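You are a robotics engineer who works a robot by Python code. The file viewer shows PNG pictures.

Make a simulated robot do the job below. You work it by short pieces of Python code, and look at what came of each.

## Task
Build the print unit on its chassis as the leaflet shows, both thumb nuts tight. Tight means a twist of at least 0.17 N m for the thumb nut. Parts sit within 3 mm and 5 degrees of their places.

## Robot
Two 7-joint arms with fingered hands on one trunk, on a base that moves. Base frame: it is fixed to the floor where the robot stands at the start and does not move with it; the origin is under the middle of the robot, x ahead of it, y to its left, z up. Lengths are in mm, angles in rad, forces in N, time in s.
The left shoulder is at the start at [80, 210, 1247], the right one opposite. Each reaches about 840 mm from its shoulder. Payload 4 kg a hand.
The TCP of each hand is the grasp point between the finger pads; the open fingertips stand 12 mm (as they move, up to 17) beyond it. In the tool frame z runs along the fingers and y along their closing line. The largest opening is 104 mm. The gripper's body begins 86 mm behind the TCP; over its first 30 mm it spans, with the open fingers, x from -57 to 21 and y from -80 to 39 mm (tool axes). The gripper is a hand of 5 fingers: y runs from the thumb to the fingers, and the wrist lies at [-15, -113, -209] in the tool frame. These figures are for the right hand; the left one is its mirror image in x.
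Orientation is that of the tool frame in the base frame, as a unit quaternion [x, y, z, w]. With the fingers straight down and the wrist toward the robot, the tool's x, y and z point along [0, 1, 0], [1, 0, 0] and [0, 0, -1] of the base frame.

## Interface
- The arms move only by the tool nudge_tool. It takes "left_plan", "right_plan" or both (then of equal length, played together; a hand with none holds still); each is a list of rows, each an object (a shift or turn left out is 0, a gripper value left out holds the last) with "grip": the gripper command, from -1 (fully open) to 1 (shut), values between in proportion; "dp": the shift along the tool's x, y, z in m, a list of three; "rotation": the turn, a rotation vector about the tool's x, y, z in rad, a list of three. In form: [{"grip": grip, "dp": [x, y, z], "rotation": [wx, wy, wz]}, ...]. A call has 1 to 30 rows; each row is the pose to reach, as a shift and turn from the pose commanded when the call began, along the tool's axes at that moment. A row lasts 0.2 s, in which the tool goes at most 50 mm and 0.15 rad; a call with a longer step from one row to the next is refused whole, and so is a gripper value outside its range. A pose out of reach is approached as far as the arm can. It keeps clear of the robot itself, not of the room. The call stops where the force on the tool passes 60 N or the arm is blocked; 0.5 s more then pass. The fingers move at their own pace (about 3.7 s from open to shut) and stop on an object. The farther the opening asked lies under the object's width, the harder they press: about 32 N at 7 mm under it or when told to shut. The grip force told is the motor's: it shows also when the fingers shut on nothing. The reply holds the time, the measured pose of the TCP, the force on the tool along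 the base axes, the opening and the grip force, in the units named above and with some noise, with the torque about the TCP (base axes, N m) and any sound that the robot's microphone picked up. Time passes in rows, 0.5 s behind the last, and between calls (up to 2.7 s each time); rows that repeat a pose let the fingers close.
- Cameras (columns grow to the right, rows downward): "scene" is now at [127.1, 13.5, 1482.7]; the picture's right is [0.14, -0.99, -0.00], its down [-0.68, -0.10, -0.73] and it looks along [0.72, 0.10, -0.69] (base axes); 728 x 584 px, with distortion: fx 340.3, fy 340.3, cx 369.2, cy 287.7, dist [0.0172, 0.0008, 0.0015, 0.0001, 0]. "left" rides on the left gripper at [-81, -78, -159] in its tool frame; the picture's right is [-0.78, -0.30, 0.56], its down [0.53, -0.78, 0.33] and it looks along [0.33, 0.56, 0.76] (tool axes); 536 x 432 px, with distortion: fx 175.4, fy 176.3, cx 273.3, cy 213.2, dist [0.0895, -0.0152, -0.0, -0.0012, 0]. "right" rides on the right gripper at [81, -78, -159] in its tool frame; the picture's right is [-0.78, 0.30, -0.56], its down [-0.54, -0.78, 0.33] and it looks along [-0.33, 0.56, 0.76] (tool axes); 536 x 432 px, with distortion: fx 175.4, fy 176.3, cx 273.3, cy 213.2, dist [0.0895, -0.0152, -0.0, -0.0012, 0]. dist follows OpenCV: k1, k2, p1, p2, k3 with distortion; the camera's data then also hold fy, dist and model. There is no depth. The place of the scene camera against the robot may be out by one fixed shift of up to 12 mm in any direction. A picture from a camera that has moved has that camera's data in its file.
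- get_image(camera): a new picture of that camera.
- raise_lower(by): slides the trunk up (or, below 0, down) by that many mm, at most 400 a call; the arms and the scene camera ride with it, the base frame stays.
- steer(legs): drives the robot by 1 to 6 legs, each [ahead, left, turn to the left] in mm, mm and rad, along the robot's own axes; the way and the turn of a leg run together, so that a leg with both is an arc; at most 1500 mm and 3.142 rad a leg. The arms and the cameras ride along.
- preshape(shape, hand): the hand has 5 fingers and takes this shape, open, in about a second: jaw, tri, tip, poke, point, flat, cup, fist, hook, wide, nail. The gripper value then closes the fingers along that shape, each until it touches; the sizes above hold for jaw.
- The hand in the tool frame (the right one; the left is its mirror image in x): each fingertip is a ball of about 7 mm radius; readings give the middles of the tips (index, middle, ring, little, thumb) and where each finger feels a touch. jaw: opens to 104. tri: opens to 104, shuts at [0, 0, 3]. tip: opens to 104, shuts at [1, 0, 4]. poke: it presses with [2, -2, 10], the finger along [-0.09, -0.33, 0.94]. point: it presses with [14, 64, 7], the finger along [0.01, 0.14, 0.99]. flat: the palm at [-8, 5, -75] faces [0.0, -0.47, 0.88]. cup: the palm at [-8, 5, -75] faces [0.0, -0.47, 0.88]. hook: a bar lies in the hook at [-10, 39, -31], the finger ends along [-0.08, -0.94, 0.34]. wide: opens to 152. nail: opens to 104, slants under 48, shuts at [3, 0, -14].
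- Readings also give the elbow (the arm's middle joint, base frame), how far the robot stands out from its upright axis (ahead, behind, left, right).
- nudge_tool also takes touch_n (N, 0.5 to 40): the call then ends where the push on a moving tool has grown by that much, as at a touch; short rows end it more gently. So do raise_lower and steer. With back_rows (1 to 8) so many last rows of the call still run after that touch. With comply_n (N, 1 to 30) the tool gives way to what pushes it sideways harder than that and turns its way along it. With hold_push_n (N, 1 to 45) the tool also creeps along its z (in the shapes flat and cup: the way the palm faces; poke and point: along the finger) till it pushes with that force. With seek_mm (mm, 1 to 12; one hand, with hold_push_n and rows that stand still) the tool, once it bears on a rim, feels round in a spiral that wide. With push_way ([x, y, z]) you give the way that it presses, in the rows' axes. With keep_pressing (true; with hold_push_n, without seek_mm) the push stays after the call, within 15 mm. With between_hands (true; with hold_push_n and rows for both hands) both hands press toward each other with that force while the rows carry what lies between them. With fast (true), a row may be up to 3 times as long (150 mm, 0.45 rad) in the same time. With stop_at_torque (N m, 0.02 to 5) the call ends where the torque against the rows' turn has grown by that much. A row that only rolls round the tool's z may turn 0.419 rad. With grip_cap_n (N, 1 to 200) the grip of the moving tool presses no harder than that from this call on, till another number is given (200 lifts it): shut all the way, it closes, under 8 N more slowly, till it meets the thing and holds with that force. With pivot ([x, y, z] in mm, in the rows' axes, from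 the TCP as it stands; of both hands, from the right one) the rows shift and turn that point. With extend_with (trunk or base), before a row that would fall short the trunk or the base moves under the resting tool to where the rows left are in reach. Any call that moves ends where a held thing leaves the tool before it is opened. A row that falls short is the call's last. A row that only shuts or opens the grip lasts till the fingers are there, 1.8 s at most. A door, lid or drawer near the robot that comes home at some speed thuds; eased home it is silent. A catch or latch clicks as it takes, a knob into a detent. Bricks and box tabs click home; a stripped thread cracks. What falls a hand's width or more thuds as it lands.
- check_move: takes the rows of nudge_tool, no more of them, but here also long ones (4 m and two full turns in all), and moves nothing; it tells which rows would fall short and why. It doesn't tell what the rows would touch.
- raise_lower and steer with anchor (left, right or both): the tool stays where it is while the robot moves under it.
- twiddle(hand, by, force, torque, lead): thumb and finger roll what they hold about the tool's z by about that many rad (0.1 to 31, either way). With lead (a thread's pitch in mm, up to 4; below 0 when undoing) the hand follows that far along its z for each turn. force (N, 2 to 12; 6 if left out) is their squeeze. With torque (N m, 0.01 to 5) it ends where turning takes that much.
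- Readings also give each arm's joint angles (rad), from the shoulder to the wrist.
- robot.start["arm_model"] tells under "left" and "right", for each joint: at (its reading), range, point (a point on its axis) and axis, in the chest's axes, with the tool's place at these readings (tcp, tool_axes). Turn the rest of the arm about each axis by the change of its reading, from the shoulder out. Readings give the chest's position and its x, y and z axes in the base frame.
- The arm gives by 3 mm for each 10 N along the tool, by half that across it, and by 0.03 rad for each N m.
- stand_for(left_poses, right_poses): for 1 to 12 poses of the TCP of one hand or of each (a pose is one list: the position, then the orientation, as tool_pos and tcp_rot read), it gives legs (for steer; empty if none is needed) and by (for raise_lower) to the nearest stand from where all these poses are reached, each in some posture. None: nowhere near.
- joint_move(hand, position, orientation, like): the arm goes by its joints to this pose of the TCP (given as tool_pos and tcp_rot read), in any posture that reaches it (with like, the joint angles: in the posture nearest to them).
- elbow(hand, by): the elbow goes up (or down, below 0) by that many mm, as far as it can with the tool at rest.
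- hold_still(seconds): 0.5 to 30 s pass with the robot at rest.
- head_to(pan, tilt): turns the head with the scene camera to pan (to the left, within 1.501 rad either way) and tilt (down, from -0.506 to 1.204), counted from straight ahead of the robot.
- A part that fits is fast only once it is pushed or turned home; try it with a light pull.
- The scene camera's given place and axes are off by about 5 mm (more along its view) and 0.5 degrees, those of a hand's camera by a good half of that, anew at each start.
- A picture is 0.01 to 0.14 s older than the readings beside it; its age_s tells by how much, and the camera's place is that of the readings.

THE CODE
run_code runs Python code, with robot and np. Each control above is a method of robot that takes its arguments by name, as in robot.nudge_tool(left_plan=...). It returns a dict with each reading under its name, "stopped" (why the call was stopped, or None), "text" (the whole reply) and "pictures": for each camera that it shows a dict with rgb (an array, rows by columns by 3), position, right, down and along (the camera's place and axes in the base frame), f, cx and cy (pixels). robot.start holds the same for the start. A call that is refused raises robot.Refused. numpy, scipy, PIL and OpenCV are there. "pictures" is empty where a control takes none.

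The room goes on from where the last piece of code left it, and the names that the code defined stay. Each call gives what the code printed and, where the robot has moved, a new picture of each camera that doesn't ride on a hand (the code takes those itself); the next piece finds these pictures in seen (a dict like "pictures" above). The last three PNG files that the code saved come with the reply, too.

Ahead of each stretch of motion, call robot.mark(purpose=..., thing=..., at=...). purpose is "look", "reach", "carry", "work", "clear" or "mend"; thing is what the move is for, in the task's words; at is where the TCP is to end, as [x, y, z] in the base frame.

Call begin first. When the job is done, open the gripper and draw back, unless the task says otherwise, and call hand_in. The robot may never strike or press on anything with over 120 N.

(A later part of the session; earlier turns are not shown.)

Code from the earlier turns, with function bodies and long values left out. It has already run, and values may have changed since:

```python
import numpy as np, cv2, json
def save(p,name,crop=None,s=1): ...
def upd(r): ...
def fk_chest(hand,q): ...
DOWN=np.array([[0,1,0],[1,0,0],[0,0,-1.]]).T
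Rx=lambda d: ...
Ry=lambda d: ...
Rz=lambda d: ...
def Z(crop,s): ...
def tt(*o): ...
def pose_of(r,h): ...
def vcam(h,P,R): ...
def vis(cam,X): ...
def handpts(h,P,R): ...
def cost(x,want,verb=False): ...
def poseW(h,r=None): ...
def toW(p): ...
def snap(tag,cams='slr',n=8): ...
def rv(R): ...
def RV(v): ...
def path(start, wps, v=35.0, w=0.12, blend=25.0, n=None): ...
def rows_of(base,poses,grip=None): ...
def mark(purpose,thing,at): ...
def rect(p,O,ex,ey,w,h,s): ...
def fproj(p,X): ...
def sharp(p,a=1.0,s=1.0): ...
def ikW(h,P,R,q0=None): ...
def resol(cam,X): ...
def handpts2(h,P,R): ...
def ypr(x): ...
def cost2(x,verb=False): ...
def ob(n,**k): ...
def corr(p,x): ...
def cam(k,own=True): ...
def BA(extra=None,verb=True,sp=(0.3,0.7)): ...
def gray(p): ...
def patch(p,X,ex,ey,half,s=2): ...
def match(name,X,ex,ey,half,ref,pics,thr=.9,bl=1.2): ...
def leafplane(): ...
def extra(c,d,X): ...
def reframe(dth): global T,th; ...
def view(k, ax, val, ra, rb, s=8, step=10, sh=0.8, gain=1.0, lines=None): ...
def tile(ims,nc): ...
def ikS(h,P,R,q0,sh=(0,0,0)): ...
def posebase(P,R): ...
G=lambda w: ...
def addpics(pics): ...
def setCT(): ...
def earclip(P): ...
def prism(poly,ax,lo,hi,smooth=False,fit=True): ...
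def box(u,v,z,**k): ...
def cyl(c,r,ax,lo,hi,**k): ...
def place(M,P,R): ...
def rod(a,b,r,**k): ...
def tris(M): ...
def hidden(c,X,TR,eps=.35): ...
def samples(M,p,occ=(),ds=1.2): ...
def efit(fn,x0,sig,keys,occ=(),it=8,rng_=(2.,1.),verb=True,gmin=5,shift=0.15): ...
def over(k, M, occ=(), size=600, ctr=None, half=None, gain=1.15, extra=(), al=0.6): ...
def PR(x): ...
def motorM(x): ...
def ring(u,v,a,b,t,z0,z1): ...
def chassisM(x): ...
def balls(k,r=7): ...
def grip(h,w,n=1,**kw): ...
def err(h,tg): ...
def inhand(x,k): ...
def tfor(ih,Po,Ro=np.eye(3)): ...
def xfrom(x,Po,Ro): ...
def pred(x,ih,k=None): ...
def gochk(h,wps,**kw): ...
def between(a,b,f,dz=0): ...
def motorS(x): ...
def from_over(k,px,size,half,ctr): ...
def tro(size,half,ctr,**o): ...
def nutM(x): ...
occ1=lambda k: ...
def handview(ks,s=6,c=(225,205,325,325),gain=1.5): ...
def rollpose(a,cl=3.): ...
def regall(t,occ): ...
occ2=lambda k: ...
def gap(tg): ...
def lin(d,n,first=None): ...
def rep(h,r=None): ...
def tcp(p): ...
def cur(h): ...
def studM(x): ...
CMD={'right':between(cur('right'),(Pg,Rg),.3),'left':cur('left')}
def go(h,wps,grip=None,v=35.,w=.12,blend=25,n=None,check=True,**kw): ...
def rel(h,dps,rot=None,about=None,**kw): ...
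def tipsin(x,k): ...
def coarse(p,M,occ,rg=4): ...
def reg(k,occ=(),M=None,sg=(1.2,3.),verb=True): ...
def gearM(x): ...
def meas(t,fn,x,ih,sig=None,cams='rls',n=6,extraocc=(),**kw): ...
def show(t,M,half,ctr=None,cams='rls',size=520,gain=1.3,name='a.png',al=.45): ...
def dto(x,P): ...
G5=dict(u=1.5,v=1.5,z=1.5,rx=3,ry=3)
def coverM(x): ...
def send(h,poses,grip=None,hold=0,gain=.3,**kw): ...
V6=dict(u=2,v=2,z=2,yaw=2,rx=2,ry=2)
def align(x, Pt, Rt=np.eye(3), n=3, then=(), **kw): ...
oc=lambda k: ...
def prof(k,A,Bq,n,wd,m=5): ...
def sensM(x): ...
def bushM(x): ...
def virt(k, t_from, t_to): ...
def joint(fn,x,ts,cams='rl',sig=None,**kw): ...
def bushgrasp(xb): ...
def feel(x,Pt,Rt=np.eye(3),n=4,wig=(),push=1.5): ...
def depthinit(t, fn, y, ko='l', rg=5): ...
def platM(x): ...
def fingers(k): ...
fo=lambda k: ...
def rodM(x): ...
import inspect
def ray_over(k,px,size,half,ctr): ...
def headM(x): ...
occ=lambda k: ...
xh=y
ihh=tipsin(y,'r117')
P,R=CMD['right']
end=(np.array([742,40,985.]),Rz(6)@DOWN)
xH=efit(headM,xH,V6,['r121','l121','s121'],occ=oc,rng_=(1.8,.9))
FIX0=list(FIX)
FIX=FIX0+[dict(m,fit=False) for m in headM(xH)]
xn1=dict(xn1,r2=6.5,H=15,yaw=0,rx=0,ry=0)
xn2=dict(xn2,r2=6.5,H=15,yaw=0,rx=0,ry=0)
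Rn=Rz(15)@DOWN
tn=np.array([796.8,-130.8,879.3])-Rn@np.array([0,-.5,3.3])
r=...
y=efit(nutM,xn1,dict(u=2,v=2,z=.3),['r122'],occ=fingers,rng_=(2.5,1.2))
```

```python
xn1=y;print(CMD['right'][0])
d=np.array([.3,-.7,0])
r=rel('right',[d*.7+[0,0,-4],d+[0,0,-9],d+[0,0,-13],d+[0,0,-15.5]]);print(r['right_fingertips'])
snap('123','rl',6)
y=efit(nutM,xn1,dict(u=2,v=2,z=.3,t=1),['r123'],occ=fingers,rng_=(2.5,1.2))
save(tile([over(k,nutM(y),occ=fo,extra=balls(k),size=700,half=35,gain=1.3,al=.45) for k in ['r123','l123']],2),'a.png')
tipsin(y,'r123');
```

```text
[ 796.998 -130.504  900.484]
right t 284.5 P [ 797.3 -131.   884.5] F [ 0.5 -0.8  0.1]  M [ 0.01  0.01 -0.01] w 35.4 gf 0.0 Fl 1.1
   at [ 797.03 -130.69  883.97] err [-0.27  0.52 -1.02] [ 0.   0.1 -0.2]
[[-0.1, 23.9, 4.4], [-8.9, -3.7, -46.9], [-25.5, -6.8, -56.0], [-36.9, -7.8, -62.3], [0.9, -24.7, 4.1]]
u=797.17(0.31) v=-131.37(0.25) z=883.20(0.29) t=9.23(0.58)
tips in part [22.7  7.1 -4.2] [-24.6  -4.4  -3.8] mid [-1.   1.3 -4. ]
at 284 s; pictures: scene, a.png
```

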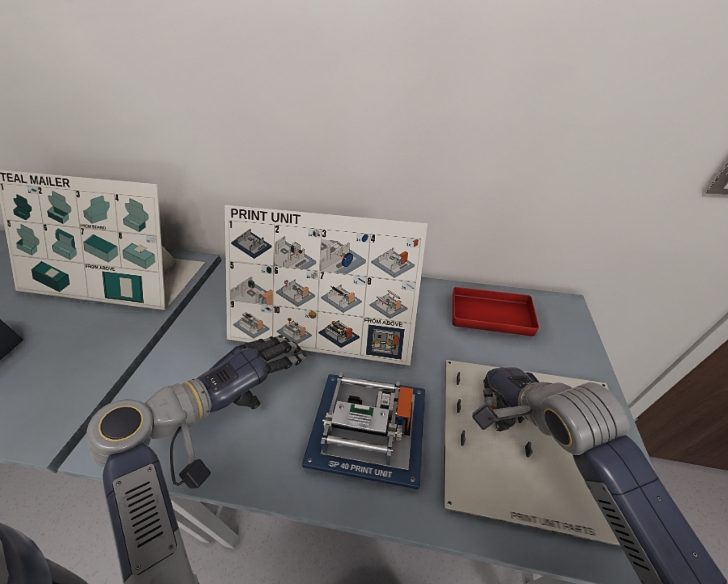

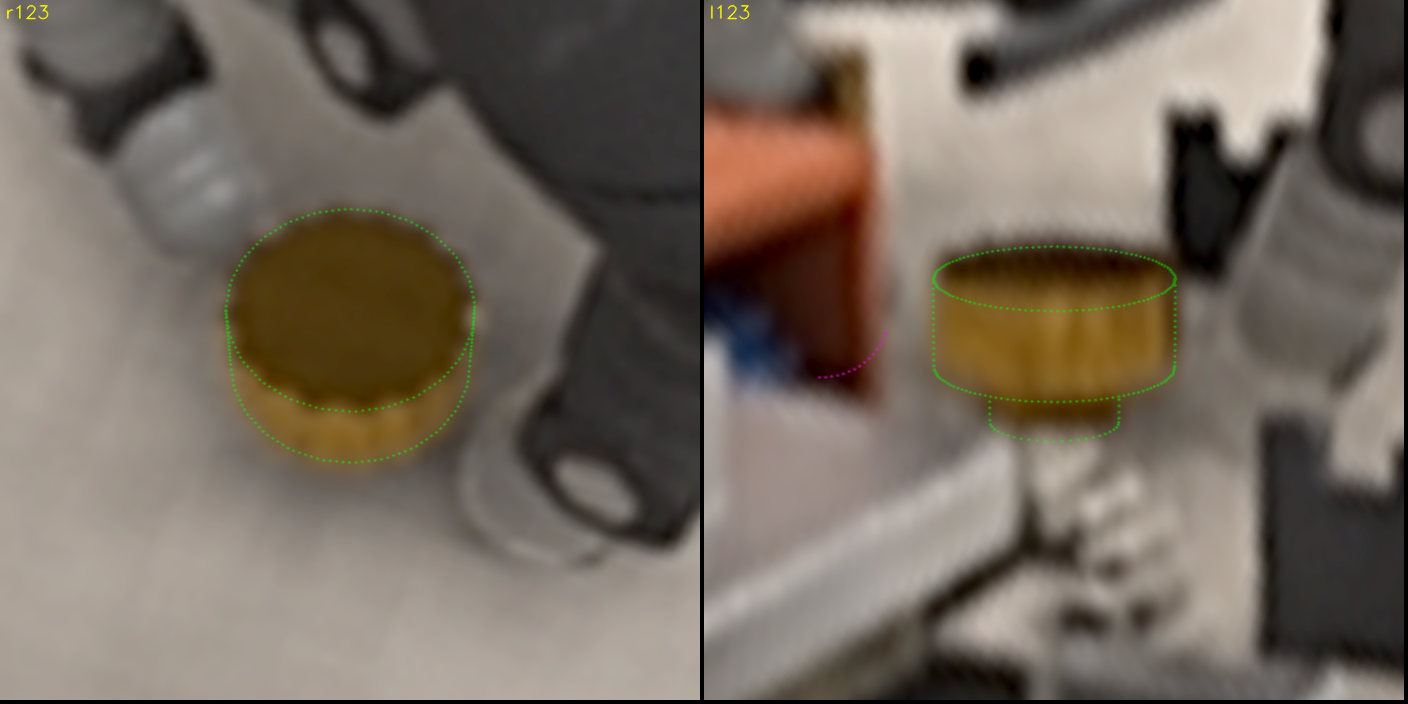

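```python
xn1=y
r=rel('right',[(.5,-1.1,-.6)],grip=G(31))
r=grip('right',0,2,grip_cap_n=11);print(r['right_fingertips'])
snap('124','rl',6)
y=efit(nutM,xn1,dict(u=2,v=2,z=.3),['r124'],occ=fingers,rng_=(2.5,1.2))
save(tile([over(k,nutM(y),occ=fo,extra=balls(k),size=700,half=35,gain=1.3,al=.45) for k in ['r124','l124']],2),'a.png')
ihn=tipsin(y,'r124');print(ihn[0])
```

```text
right t 285.1 P [ 797.9 -132.3  882.7] F [ 0.  -0.2 -0.2]  M [ 0.01 -0.    0.02] w 32.8 gf 0.2 Fl 0.7
   at [ 797.6  -132.12  882.58] err [-0.12  0.03 -1.5 ] [ 0.1  0.2 -0.1]
right t 286.7 P [ 798.  -132.3  882.8] F [-0.1  0.6  0.8] mean [-0.1 -0.1  0.3] M [-0.02 -0.    0.03] w 18.7 gf 10.6 Fl 0.7
   | right_touch: [[0.9, 12.5, 4.3], -, -, -, [1.8, -11.5, 2.9]]
   tips [-0.2, 15.6, 4.4] [-0.3, -17.3, 2.9]
[[-0.2, 15.6, 4.4], [-7.9, -3.2, -55.1], [-24.5, -7.8, -62.5], [-35.6, -6.7, -68.2], [-0.3, -17.3, 2.9]]
u=796.92(0.33) v=-130.10(0.25) z=883.13(0.29)
tips in part [15.5  2.  -5. ] [-16.2  -6.5  -3.4] mid [-0.3 -2.3 -4.2]
[ 1.867  0.052 -0.579]
at 287 s; pictures: scene, a.png
```

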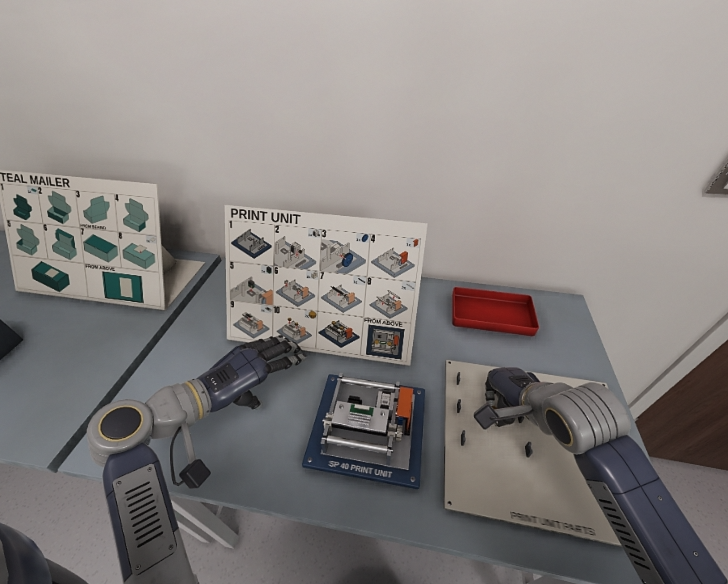

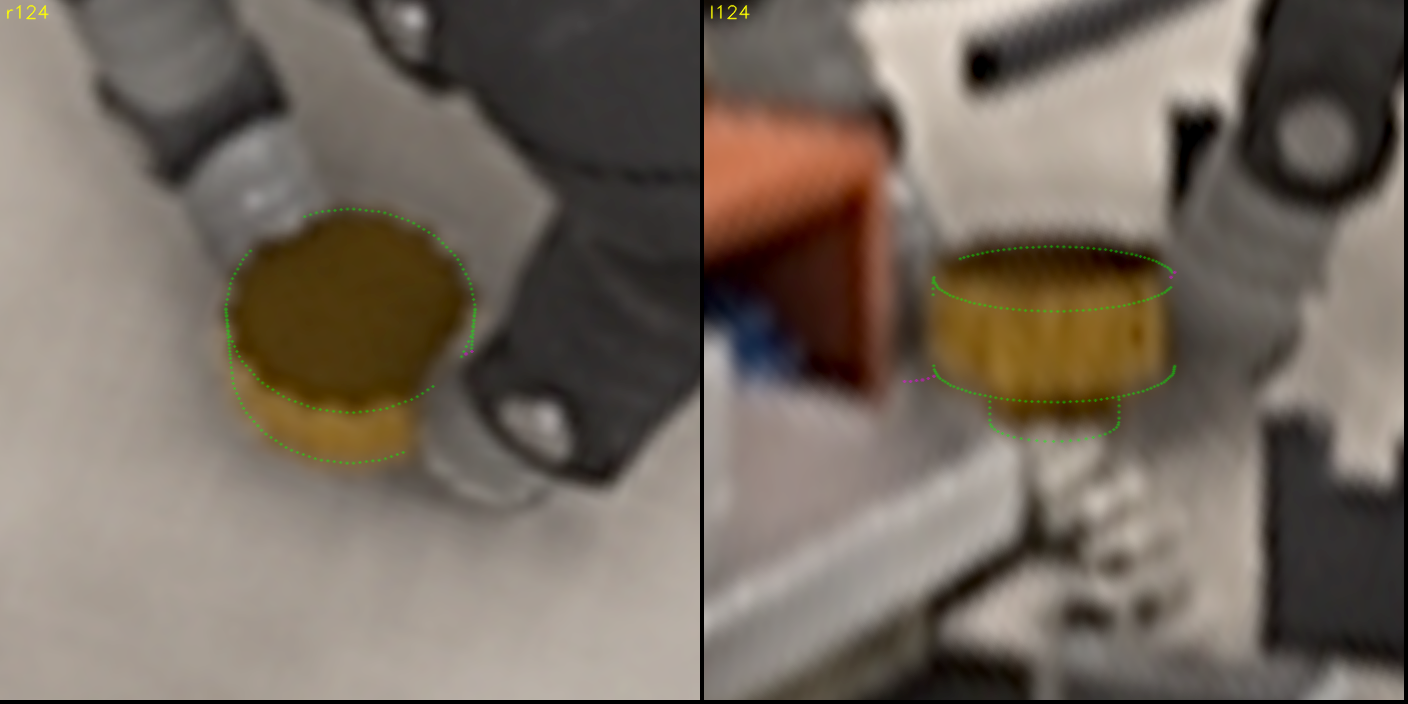

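```python
SL=np.array([734.4,138.9,936.6]);SR=np.array([734.4,67.0,936.6])
tg=tfor(ihn,SL+[0,0,15]);print(tg[0],gap(tg))
mark('carry','thumb nut',tg[0])
r=rel('right',[(0,0,2),(0,0,4.5)]);print(r['right_fingertips'])
snap('125','rl',6)
y=efit(nutM,pred(xn1,ihn,'r125'),dict(u=2,v=2,z=.3),['r125'],occ=fingers,rng_=(2.5,1.2));print(inhand(y,'r125')[0])
save(handview(['r123','r124','r125'],s=8,c=(235,220,315,300)),'b.png')
```

```text
[734.825 137.084 951.014] [81, 159, 115, 67, 98, 109]
right t 288.2 P [ 797.9 -131.2  887.4] F [-0.9  0.6 -1.4]  M [-0.01 -0.02  0.  ] w 18.7 gf 10.8 Fl 0.4
   | right_touch: [[1.0, 12.1, 3.7], -, -, -, [1.8, -11.8, 3.1]]
   at [ 798.02 -131.11  887.61] err [ 0.33  1.03 -0.51] [-0.   0.1 -0.1]
[[-0.2, 15.6, 4.4], [-7.9, -1.9, -58.5], [-25.9, -4.2, -65.8], [-36.6, -5.4, -70.8], [-0.3, -17.3, 2.9]]
pred u=797.69 v=-129.19 z=888.41 yaw=-0.01 rx=-0.07 ry=-0.00
u=797.74(0.33) v=-129.18(0.25) z=888.35(0.29)
[ 1.855  0.102 -0.518]
at 288 s; pictures: scene, b.png
```

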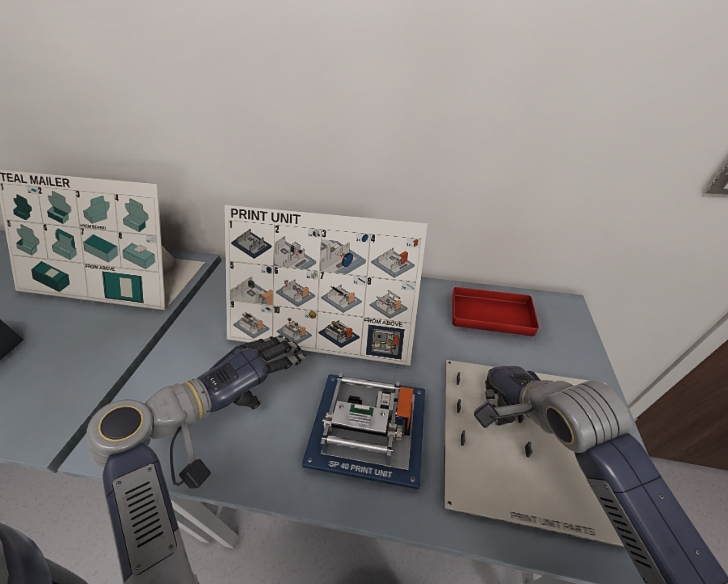

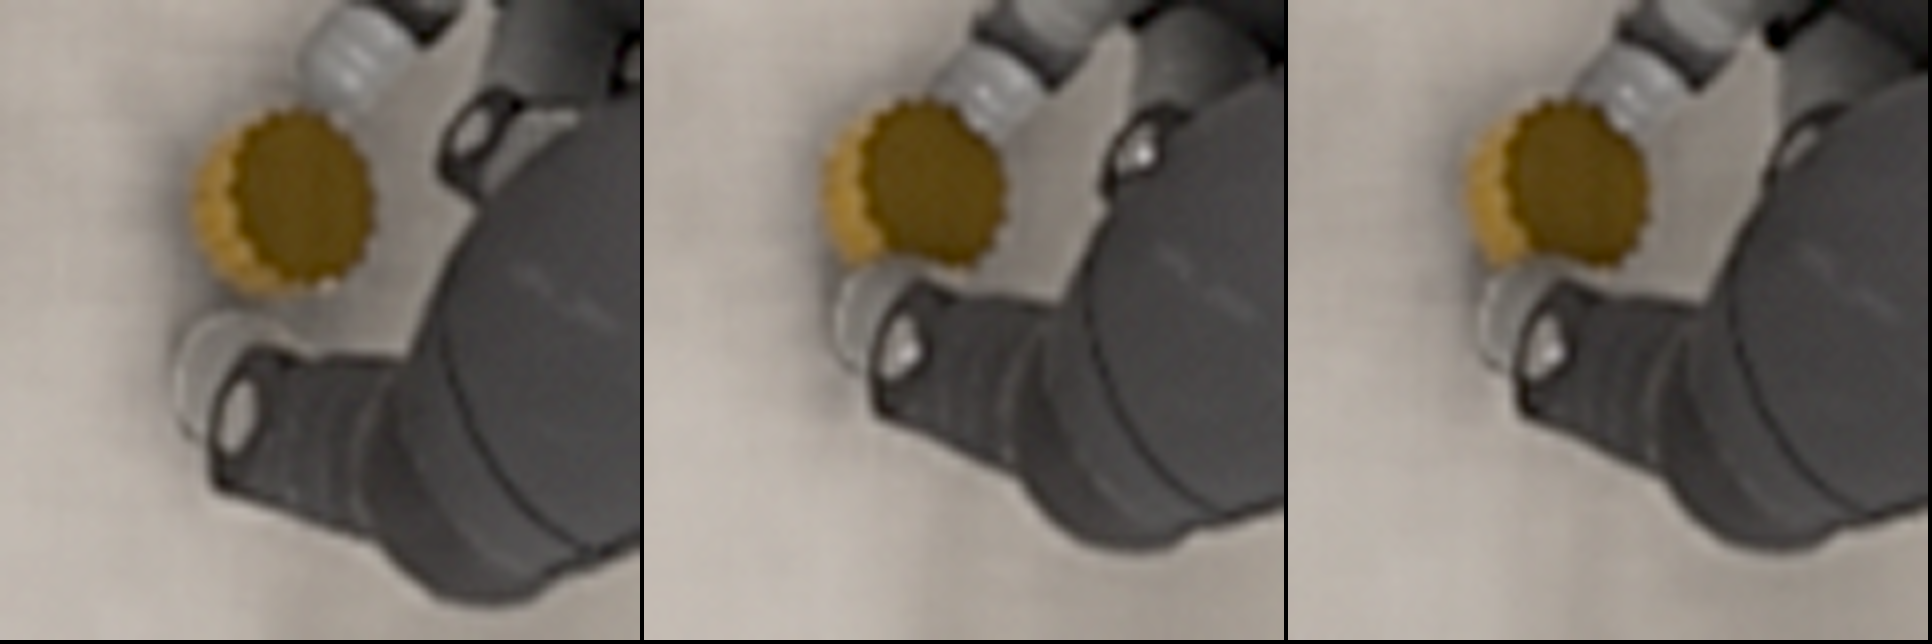

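```python
ihn=(ihn[0],ihn[1]@Rz(5))
for a in (0,-20,-40,-60,-80):
    tg=tfor(ihn,SL+[0,0,11],Rz(a));print(a,gap(tg))
P,R=CMD['right']
wp=[(P+[-2,6,30],R),tfor(ihn,(765,-20,970)),tfor(ihn,(734.4,136,974)),tfor(ihn,SL+[0,0,20.5])]
go('right',wp+[tfor(ihn,SL+[0,0,15],Rz(-70))],v=40,w=.2,blend=12,check='only')
r=go('right',wp,v=28,blend=12)
y=meas('126',nutM,xn1,ihn,G5,cams='rl',rng_=(2.5,1.2))
show('126',nutM(y),32,ctr=(734.4,138.9,945),cams='rl',size=900,al=.4)
```

```text
0 [76, 149, 110, 68, 94, 111]
-20 [62, 119, 95, 80, 82, 121]
-40 [45, 96, 78, 91, 68, 127]
-60 [39, 85, 60, 101, 55, 125]
-80 [49, 69, 44, 108, 44, 118]
17 every row is in reach
right t 291.5 P [735.2 137.8 956.7] F [0.  0.  0.3]  M [0.05 0.06 0.  ] w 18.7 gf 10.7 Fl 0.7
   | right_touch: [[0.7, 12.4, 3.6], -, -, -, [2.2, -11.3, 3.1]]
   at [735.26 138.34 956.59] err [0.59 1.29 0.07] [-0.2  0.1 -0.2]
reg r126 [ 0.45 -0.67 -0.42]; reg l126 [-0.33 -0.33  0.82]; pred u=735.60 v=139.88 z=956.82 yaw=-0.18 rx=-0.02 ry=0.08
u=735.47(0.33) v=140.45(0.27) z=957.48(0.26) rx=-2.20(0.94) ry=0.40(0.93)
at 291 s; pictures: scene, a.png
```

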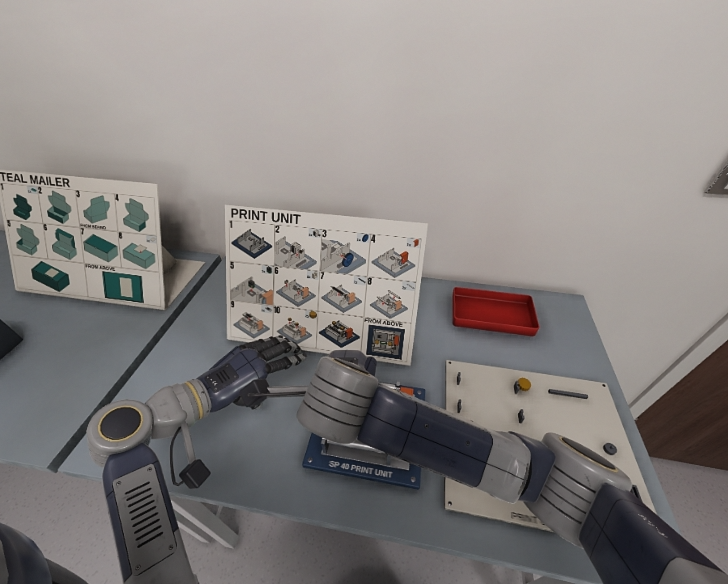

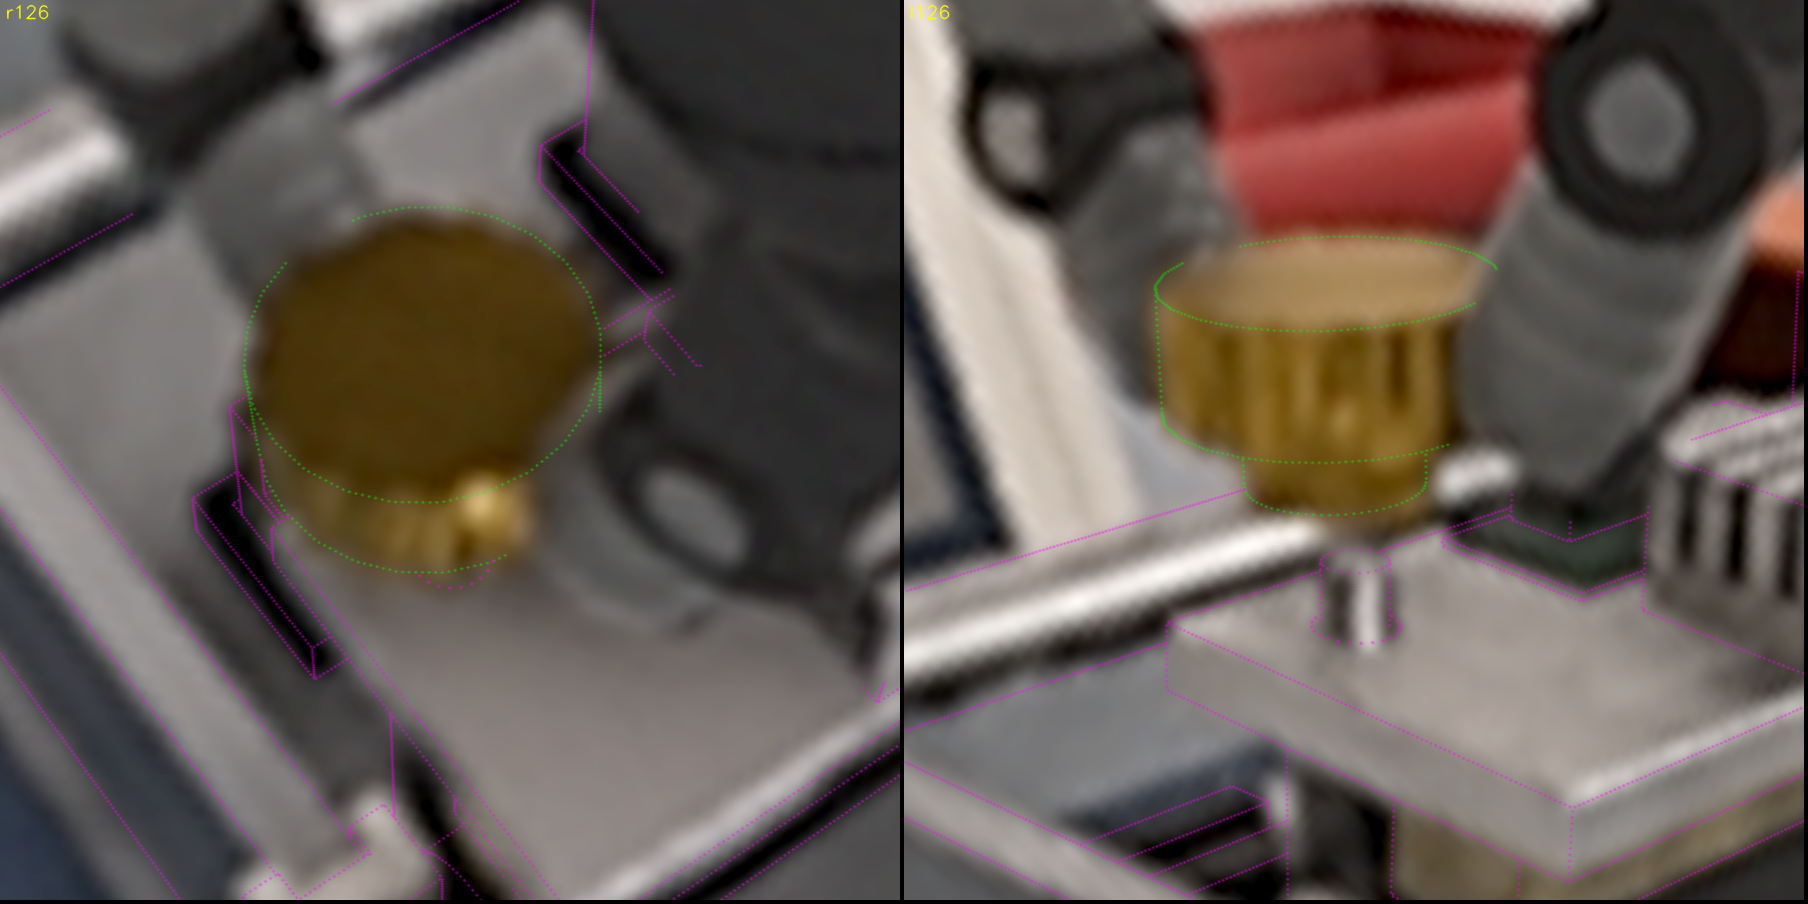

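```python
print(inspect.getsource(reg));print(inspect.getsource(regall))
FIX=FIX0+headM(xH)
def nutM(x): return place([cyl((0,0),x['r'],2,-x['t'],-.7),cyl((0,0),x['r']-.8,2,-.7,0),cyl((0,0),x['r2'],2,-x['H'],-x['t'])],*PR(x))
y=dict(y,H=16,t=10,rx=0,ry=0)
regall('126',lambda k:fingers(k)+nutM(y))
y=efit(nutM,y,dict(G5,H=1,t=1,r2=1,r=.3),['r126','l126'],occ=oc,rng_=(1.5,.8))
show('126',nutM(y),26,ctr=(734.4,138.9,945),cams='rl',size=900,al=.4)
```

```text
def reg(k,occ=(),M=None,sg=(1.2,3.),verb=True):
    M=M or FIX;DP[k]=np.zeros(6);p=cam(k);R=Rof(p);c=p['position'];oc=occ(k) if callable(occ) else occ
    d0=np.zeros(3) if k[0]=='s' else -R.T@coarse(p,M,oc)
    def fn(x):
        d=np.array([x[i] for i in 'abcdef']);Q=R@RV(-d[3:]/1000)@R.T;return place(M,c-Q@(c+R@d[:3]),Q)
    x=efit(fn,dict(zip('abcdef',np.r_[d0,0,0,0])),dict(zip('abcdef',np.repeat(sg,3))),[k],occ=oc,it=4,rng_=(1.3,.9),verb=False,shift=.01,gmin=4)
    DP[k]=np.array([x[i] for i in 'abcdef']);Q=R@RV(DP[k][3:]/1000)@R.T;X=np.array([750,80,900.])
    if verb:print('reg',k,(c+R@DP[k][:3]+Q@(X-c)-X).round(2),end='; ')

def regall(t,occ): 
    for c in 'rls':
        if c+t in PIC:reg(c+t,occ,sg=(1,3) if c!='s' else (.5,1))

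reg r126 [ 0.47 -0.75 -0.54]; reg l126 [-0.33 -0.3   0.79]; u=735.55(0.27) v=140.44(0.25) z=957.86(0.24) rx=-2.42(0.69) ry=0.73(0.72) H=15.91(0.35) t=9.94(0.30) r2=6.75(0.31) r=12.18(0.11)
at 291 s; pictures: a.png
```

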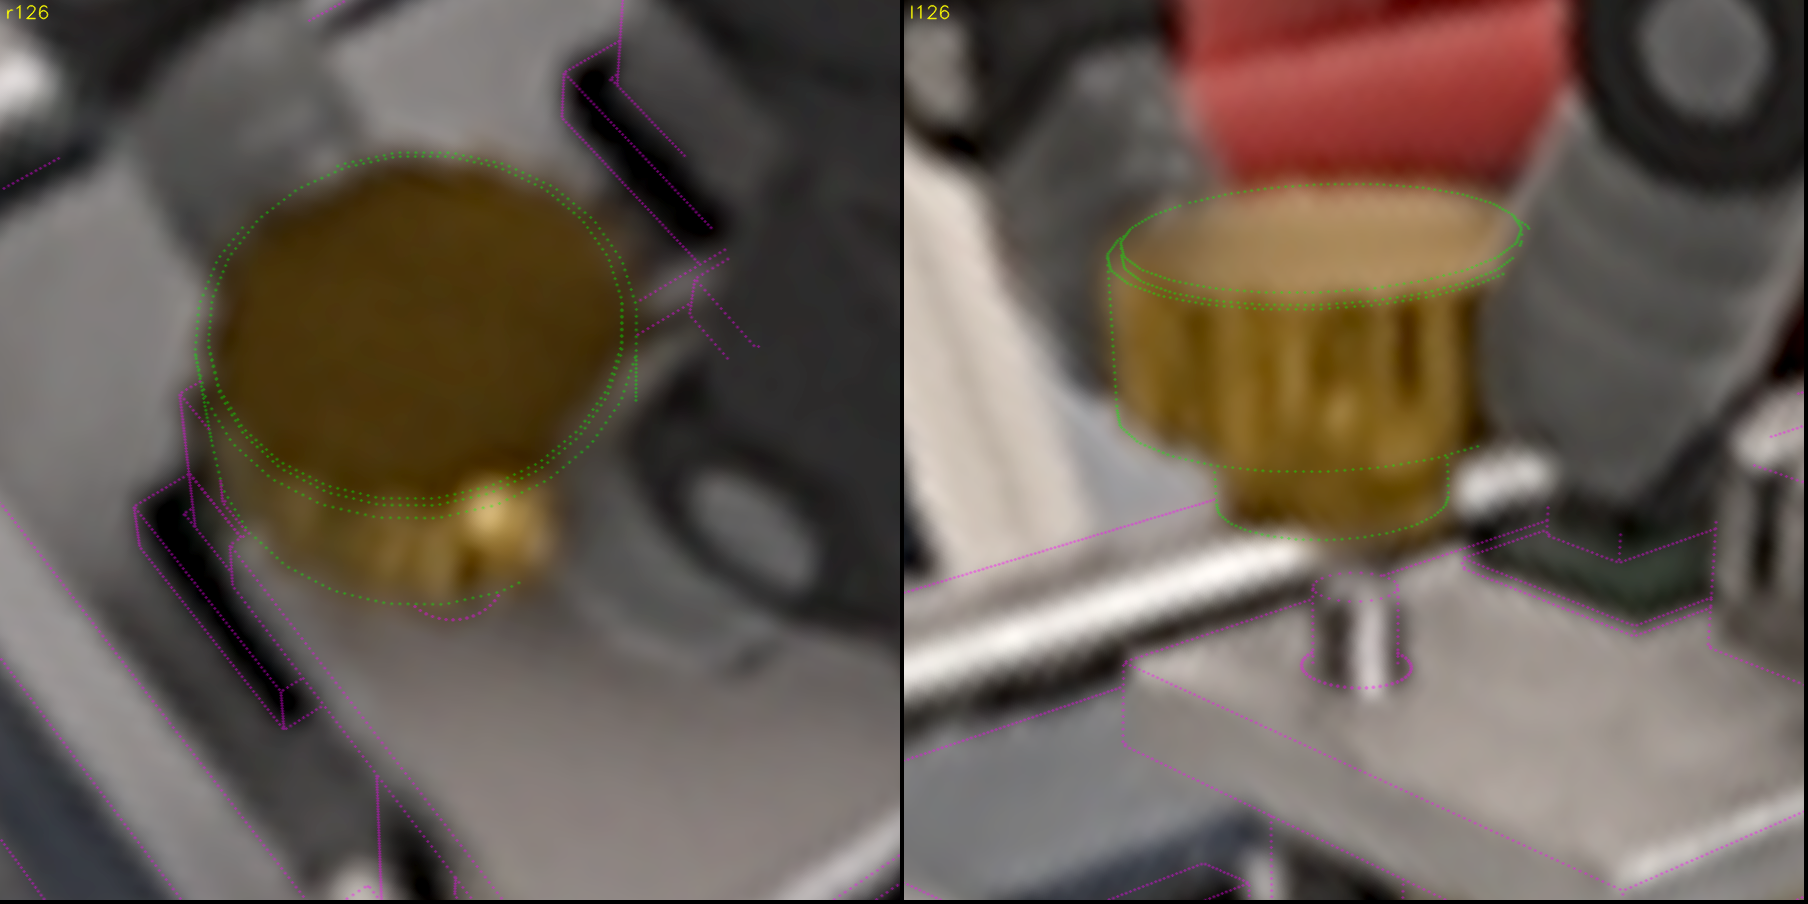

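```python
NS=dict(H=16,t=10,r2=6.8,r=12.15);xn1.update(NS);xn2.update(NS)
y=dict(y,**NS);y=efit(nutM,dict(y,rx=0,ry=0),dict(u=1.5,v=1.5,z=1.5,rx=1.2,ry=.8),['r126','l126'],occ=oc,rng_=(1.2,.8))
ihn=tipsin(y,'r126');print(ihn[0])
r=align(y,SL+[0,0,17.6],n=3)
y=meas('127',nutM,xn1,ihn,dict(u=1.5,v=1.5,z=1.5,rx=1.5,ry=1.5),cams='rl',rng_=(2,.8))
show('127',nutM(y),26,ctr=(734.4,138.9,945),cams='rl',size=900,al=.4)
```

```text
u=735.47(0.26) v=140.40(0.24) z=957.92(0.23) rx=-1.60(0.61) ry=0.22(0.51)
tips in part [15.9  0.1 -6.1] [-16.5  -5.6  -4.7] mid [-0.3 -2.8 -5.4]
[ 2.594 -0.018 -1.676]
right t 292.6 P [734.4 135.9 955.1] F [-0.5  0.5 -0.6]  M [ 0.02 -0.01  0.02] w 18.7 gf 10.1 Fl 0.5
   | right_touch: [[1.4, 11.2, 4.0], -, -, -, [2.3, -11.9, 2.8]]
   at [734.41 135.68 954.25] err [ 0.62 -0.32  1.51] [-0.1  0.3 -0.3]
reg r127 [-0.07  0.16 -1.01]; reg l127 [-0.3  -0.36  0.73]; pred u=733.97 v=137.93 z=954.38 yaw=-0.21 rx=0.01 ry=0.22
u=733.77(0.25) v=138.07(0.23) z=954.66(0.24) rx=-0.24(0.67) ry=0.73(0.66)
at 293 s; pictures: scene, a.png
```

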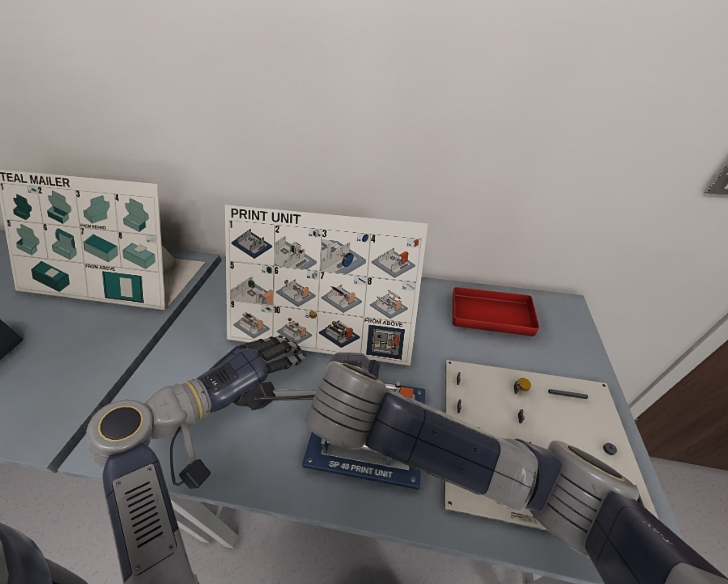

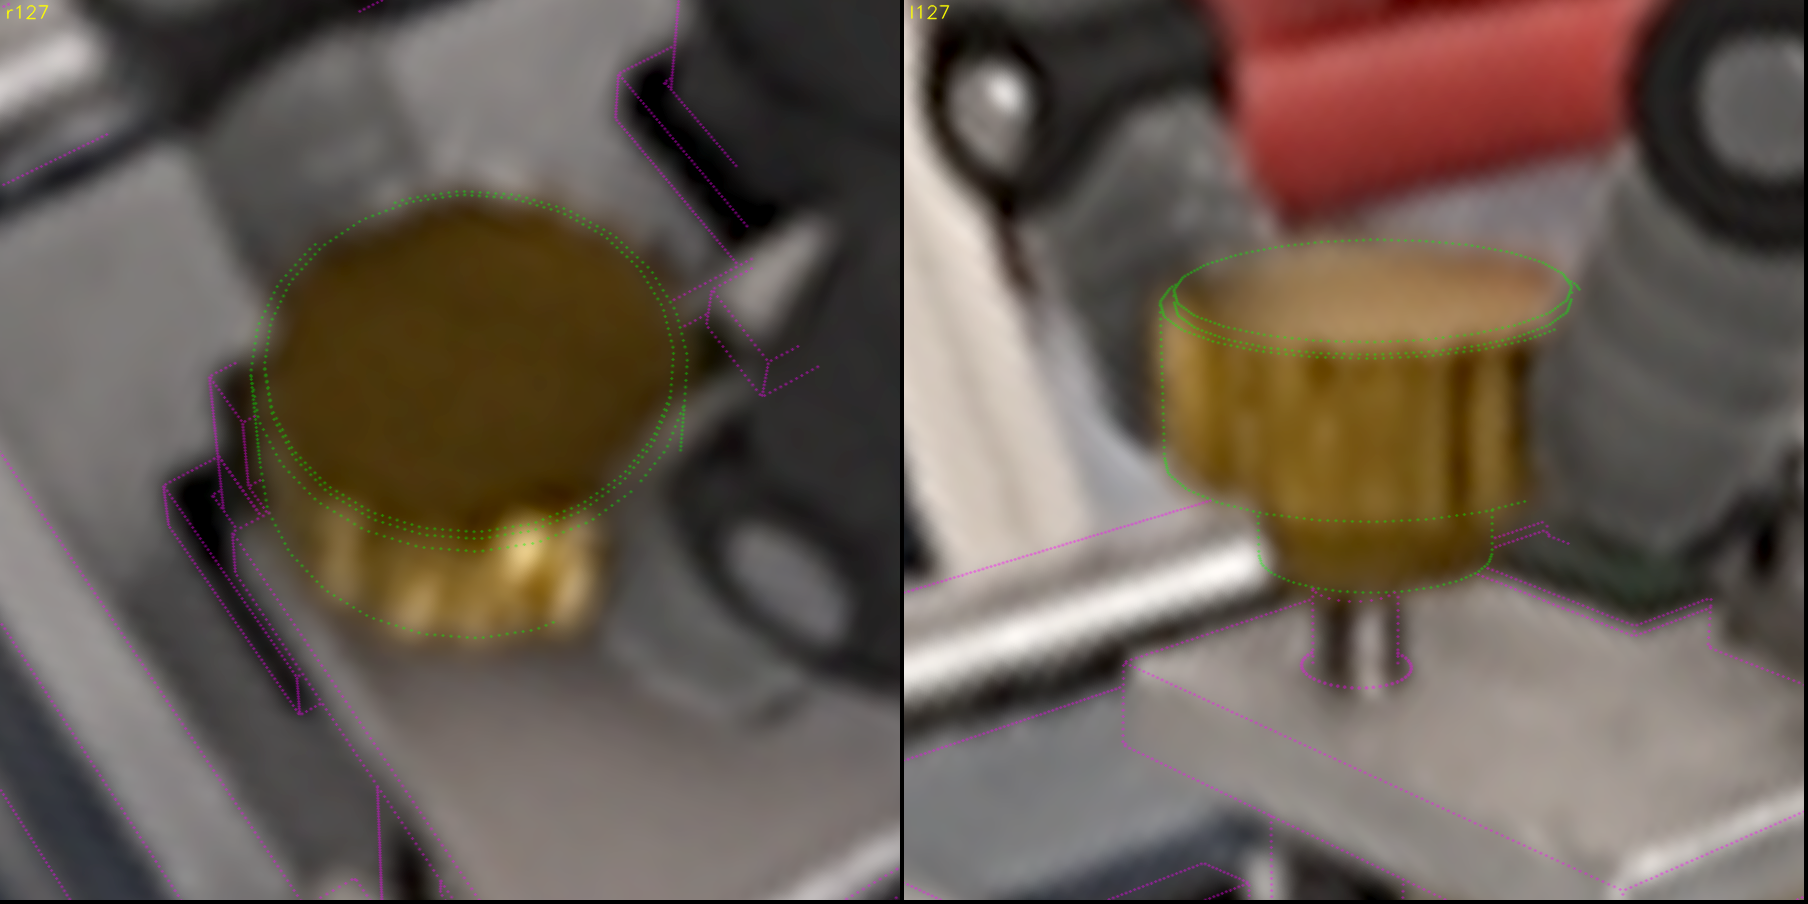

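```python
ihn=tipsin(y,'r127');print(ihn[0])
r=rel('right',[(.45,.5,-.2)]+[(.55,.6,-z) for z in (.9,1.7,2.5,3.3,4.1,4.9,5.7)],touch_n=2)
y=meas('128',nutM,xn1,ihn,dict(u=1.5,v=1.5,z=1.5,rx=2,ry=2),cams='rl',rng_=(2,.8))
show('128',nutM(y),26,ctr=(734.4,138.9,945),cams='rl',size=900,al=.4)
```

```text
tips in part [16.1 -0.  -6.3] [-16.3  -5.8  -5.2] mid [-0.1 -2.9 -5.7]
[ 2.779 -0.197 -1.958]
right t 293.9 P [734.8 136.9 950.8] F [ 0.8 -2.9 -1.6]  M [-0.01 -0.03  0.01] w 18.6 gf 10.8 Fl 0.4
   | right_touch: [[1.2, 12.4, 3.2], -, -, -, [1.0, -11.0, 3.8]]
   | stopped in row 4 (right hand): the force on the tool changed by as much as was asked; the commanded pose now lies on the row's line, as far along as the tool got
   at [734.27 136.67 951.22] err [-0.25  0.17  3.72] [-0.1  0.1 -0.3]
reg r128 [ 1.63 -0.3  -1.56]; reg l128 [-0.27 -0.16  0.79]; pred u=734.72 v=138.50 z=952.43 yaw=-0.22 rx=-0.21 ry=0.73
u=734.75(0.27) v=138.73(0.25) z=951.98(0.25) rx=-0.41(0.72) ry=0.27(0.71)
at 294 s; pictures: scene, a.png
```

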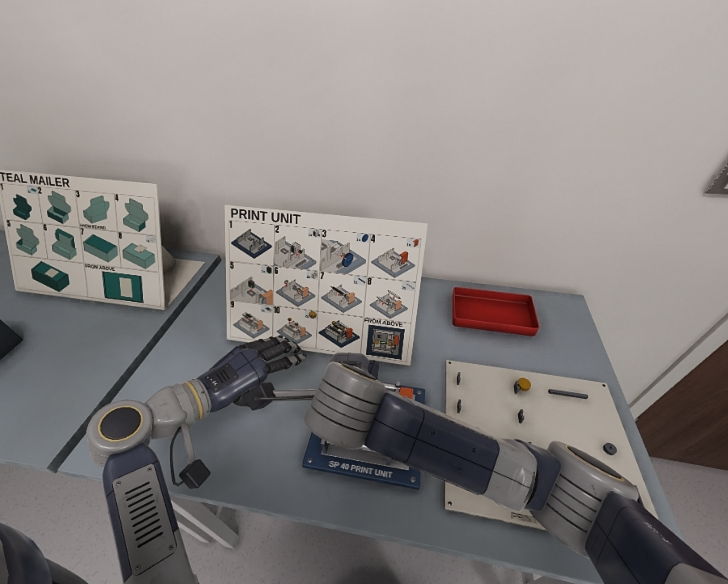

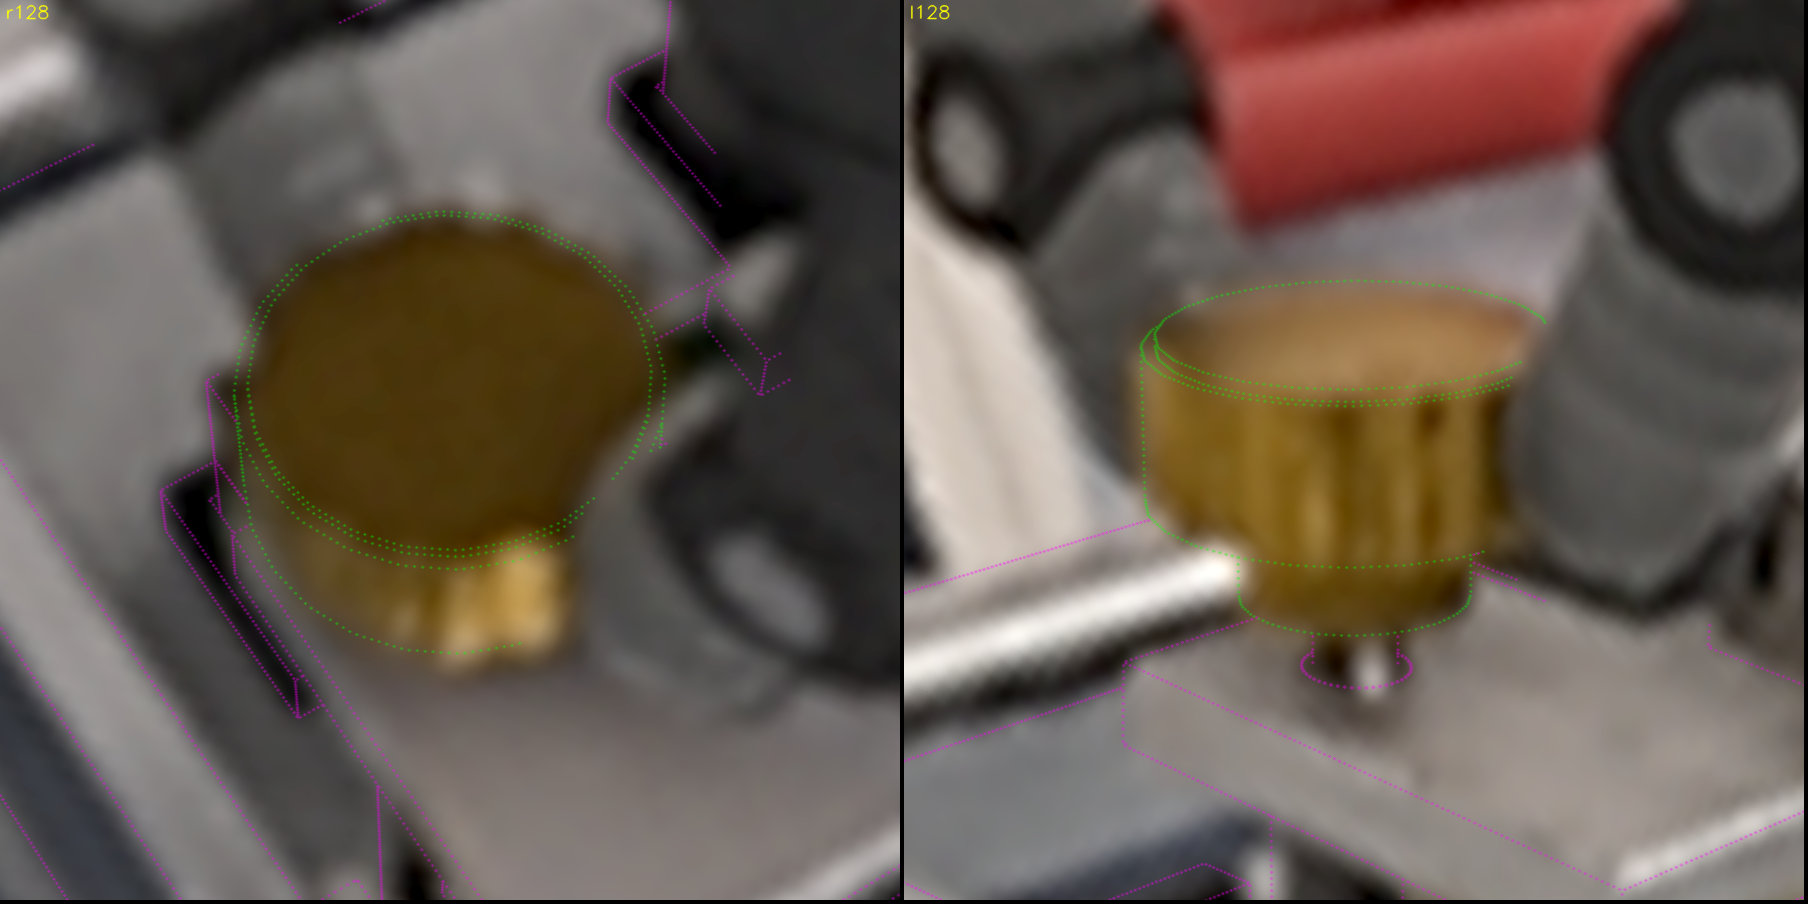

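```python
ihn=tipsin(y,'r128');print(ihn[0])
P,R=CMD['right'];c=P+R@ihn[0]
mark('work','thumb nut',c+Rz(-50)@(P-c))
r=rel('right',[np.array([0,-.5,0])*min(1,(i+1)/2) for i in range(7)],rot=[0,0,-50],about=c,hold=1,hold_push_n=2.5,way=[0,0,-1],stop_at_torque=.12);print(r['right_fingertips'])
y=meas('129',nutM,xn1,ihn,dict(u=1.5,v=1.5,z=1.5,rx=2,ry=2),cams='rl',rng_=(2,.8))
show('129',nutM(y),32,ctr=(734.4,138.9,945),cams='rl',size=900,al=.4)
```

```text
tips in part [16.  -0.2 -5.9] [-15.1  -5.2  -5.1] mid [ 0.5 -2.7 -5.5]
[ 2.986 -0.131 -1.502]
right t 296.3 P [731.2 136.7 949.4] F [-1.5 -2.7  9.5]  M [ 0.03 -0.02  0.02] w 20.7 gf 11.1 Fl 1.1
   | right_touch: [[1.3, 13.4, 4.4], -, -, -, [2.6, -11.7, 3.1]]
   at [731.73 136.49 949.77] err [-0.12 -0.23 -1.45] [ 0.2 -0.6  0.2]
[[-0.5, 17.3, 3.9], [-7.9, -1.9, -58.5], [-25.9, -4.2, -65.8], [-36.6, -5.4, -70.8], [1.5, -15.7, 2.1]]
reg r129 [ 0.32  0.61 -0.44]; reg l129 [-0.35 -0.19  0.87]; pred u=734.46 v=139.21 z=951.38 yaw=-50.01 rx=-0.10 ry=0.11
u=735.00(0.22) v=138.89(0.31) z=952.00(0.33) rx=-0.88(1.01) ry=1.95(1.27)
at 296 s; pictures: scene, a.png
```

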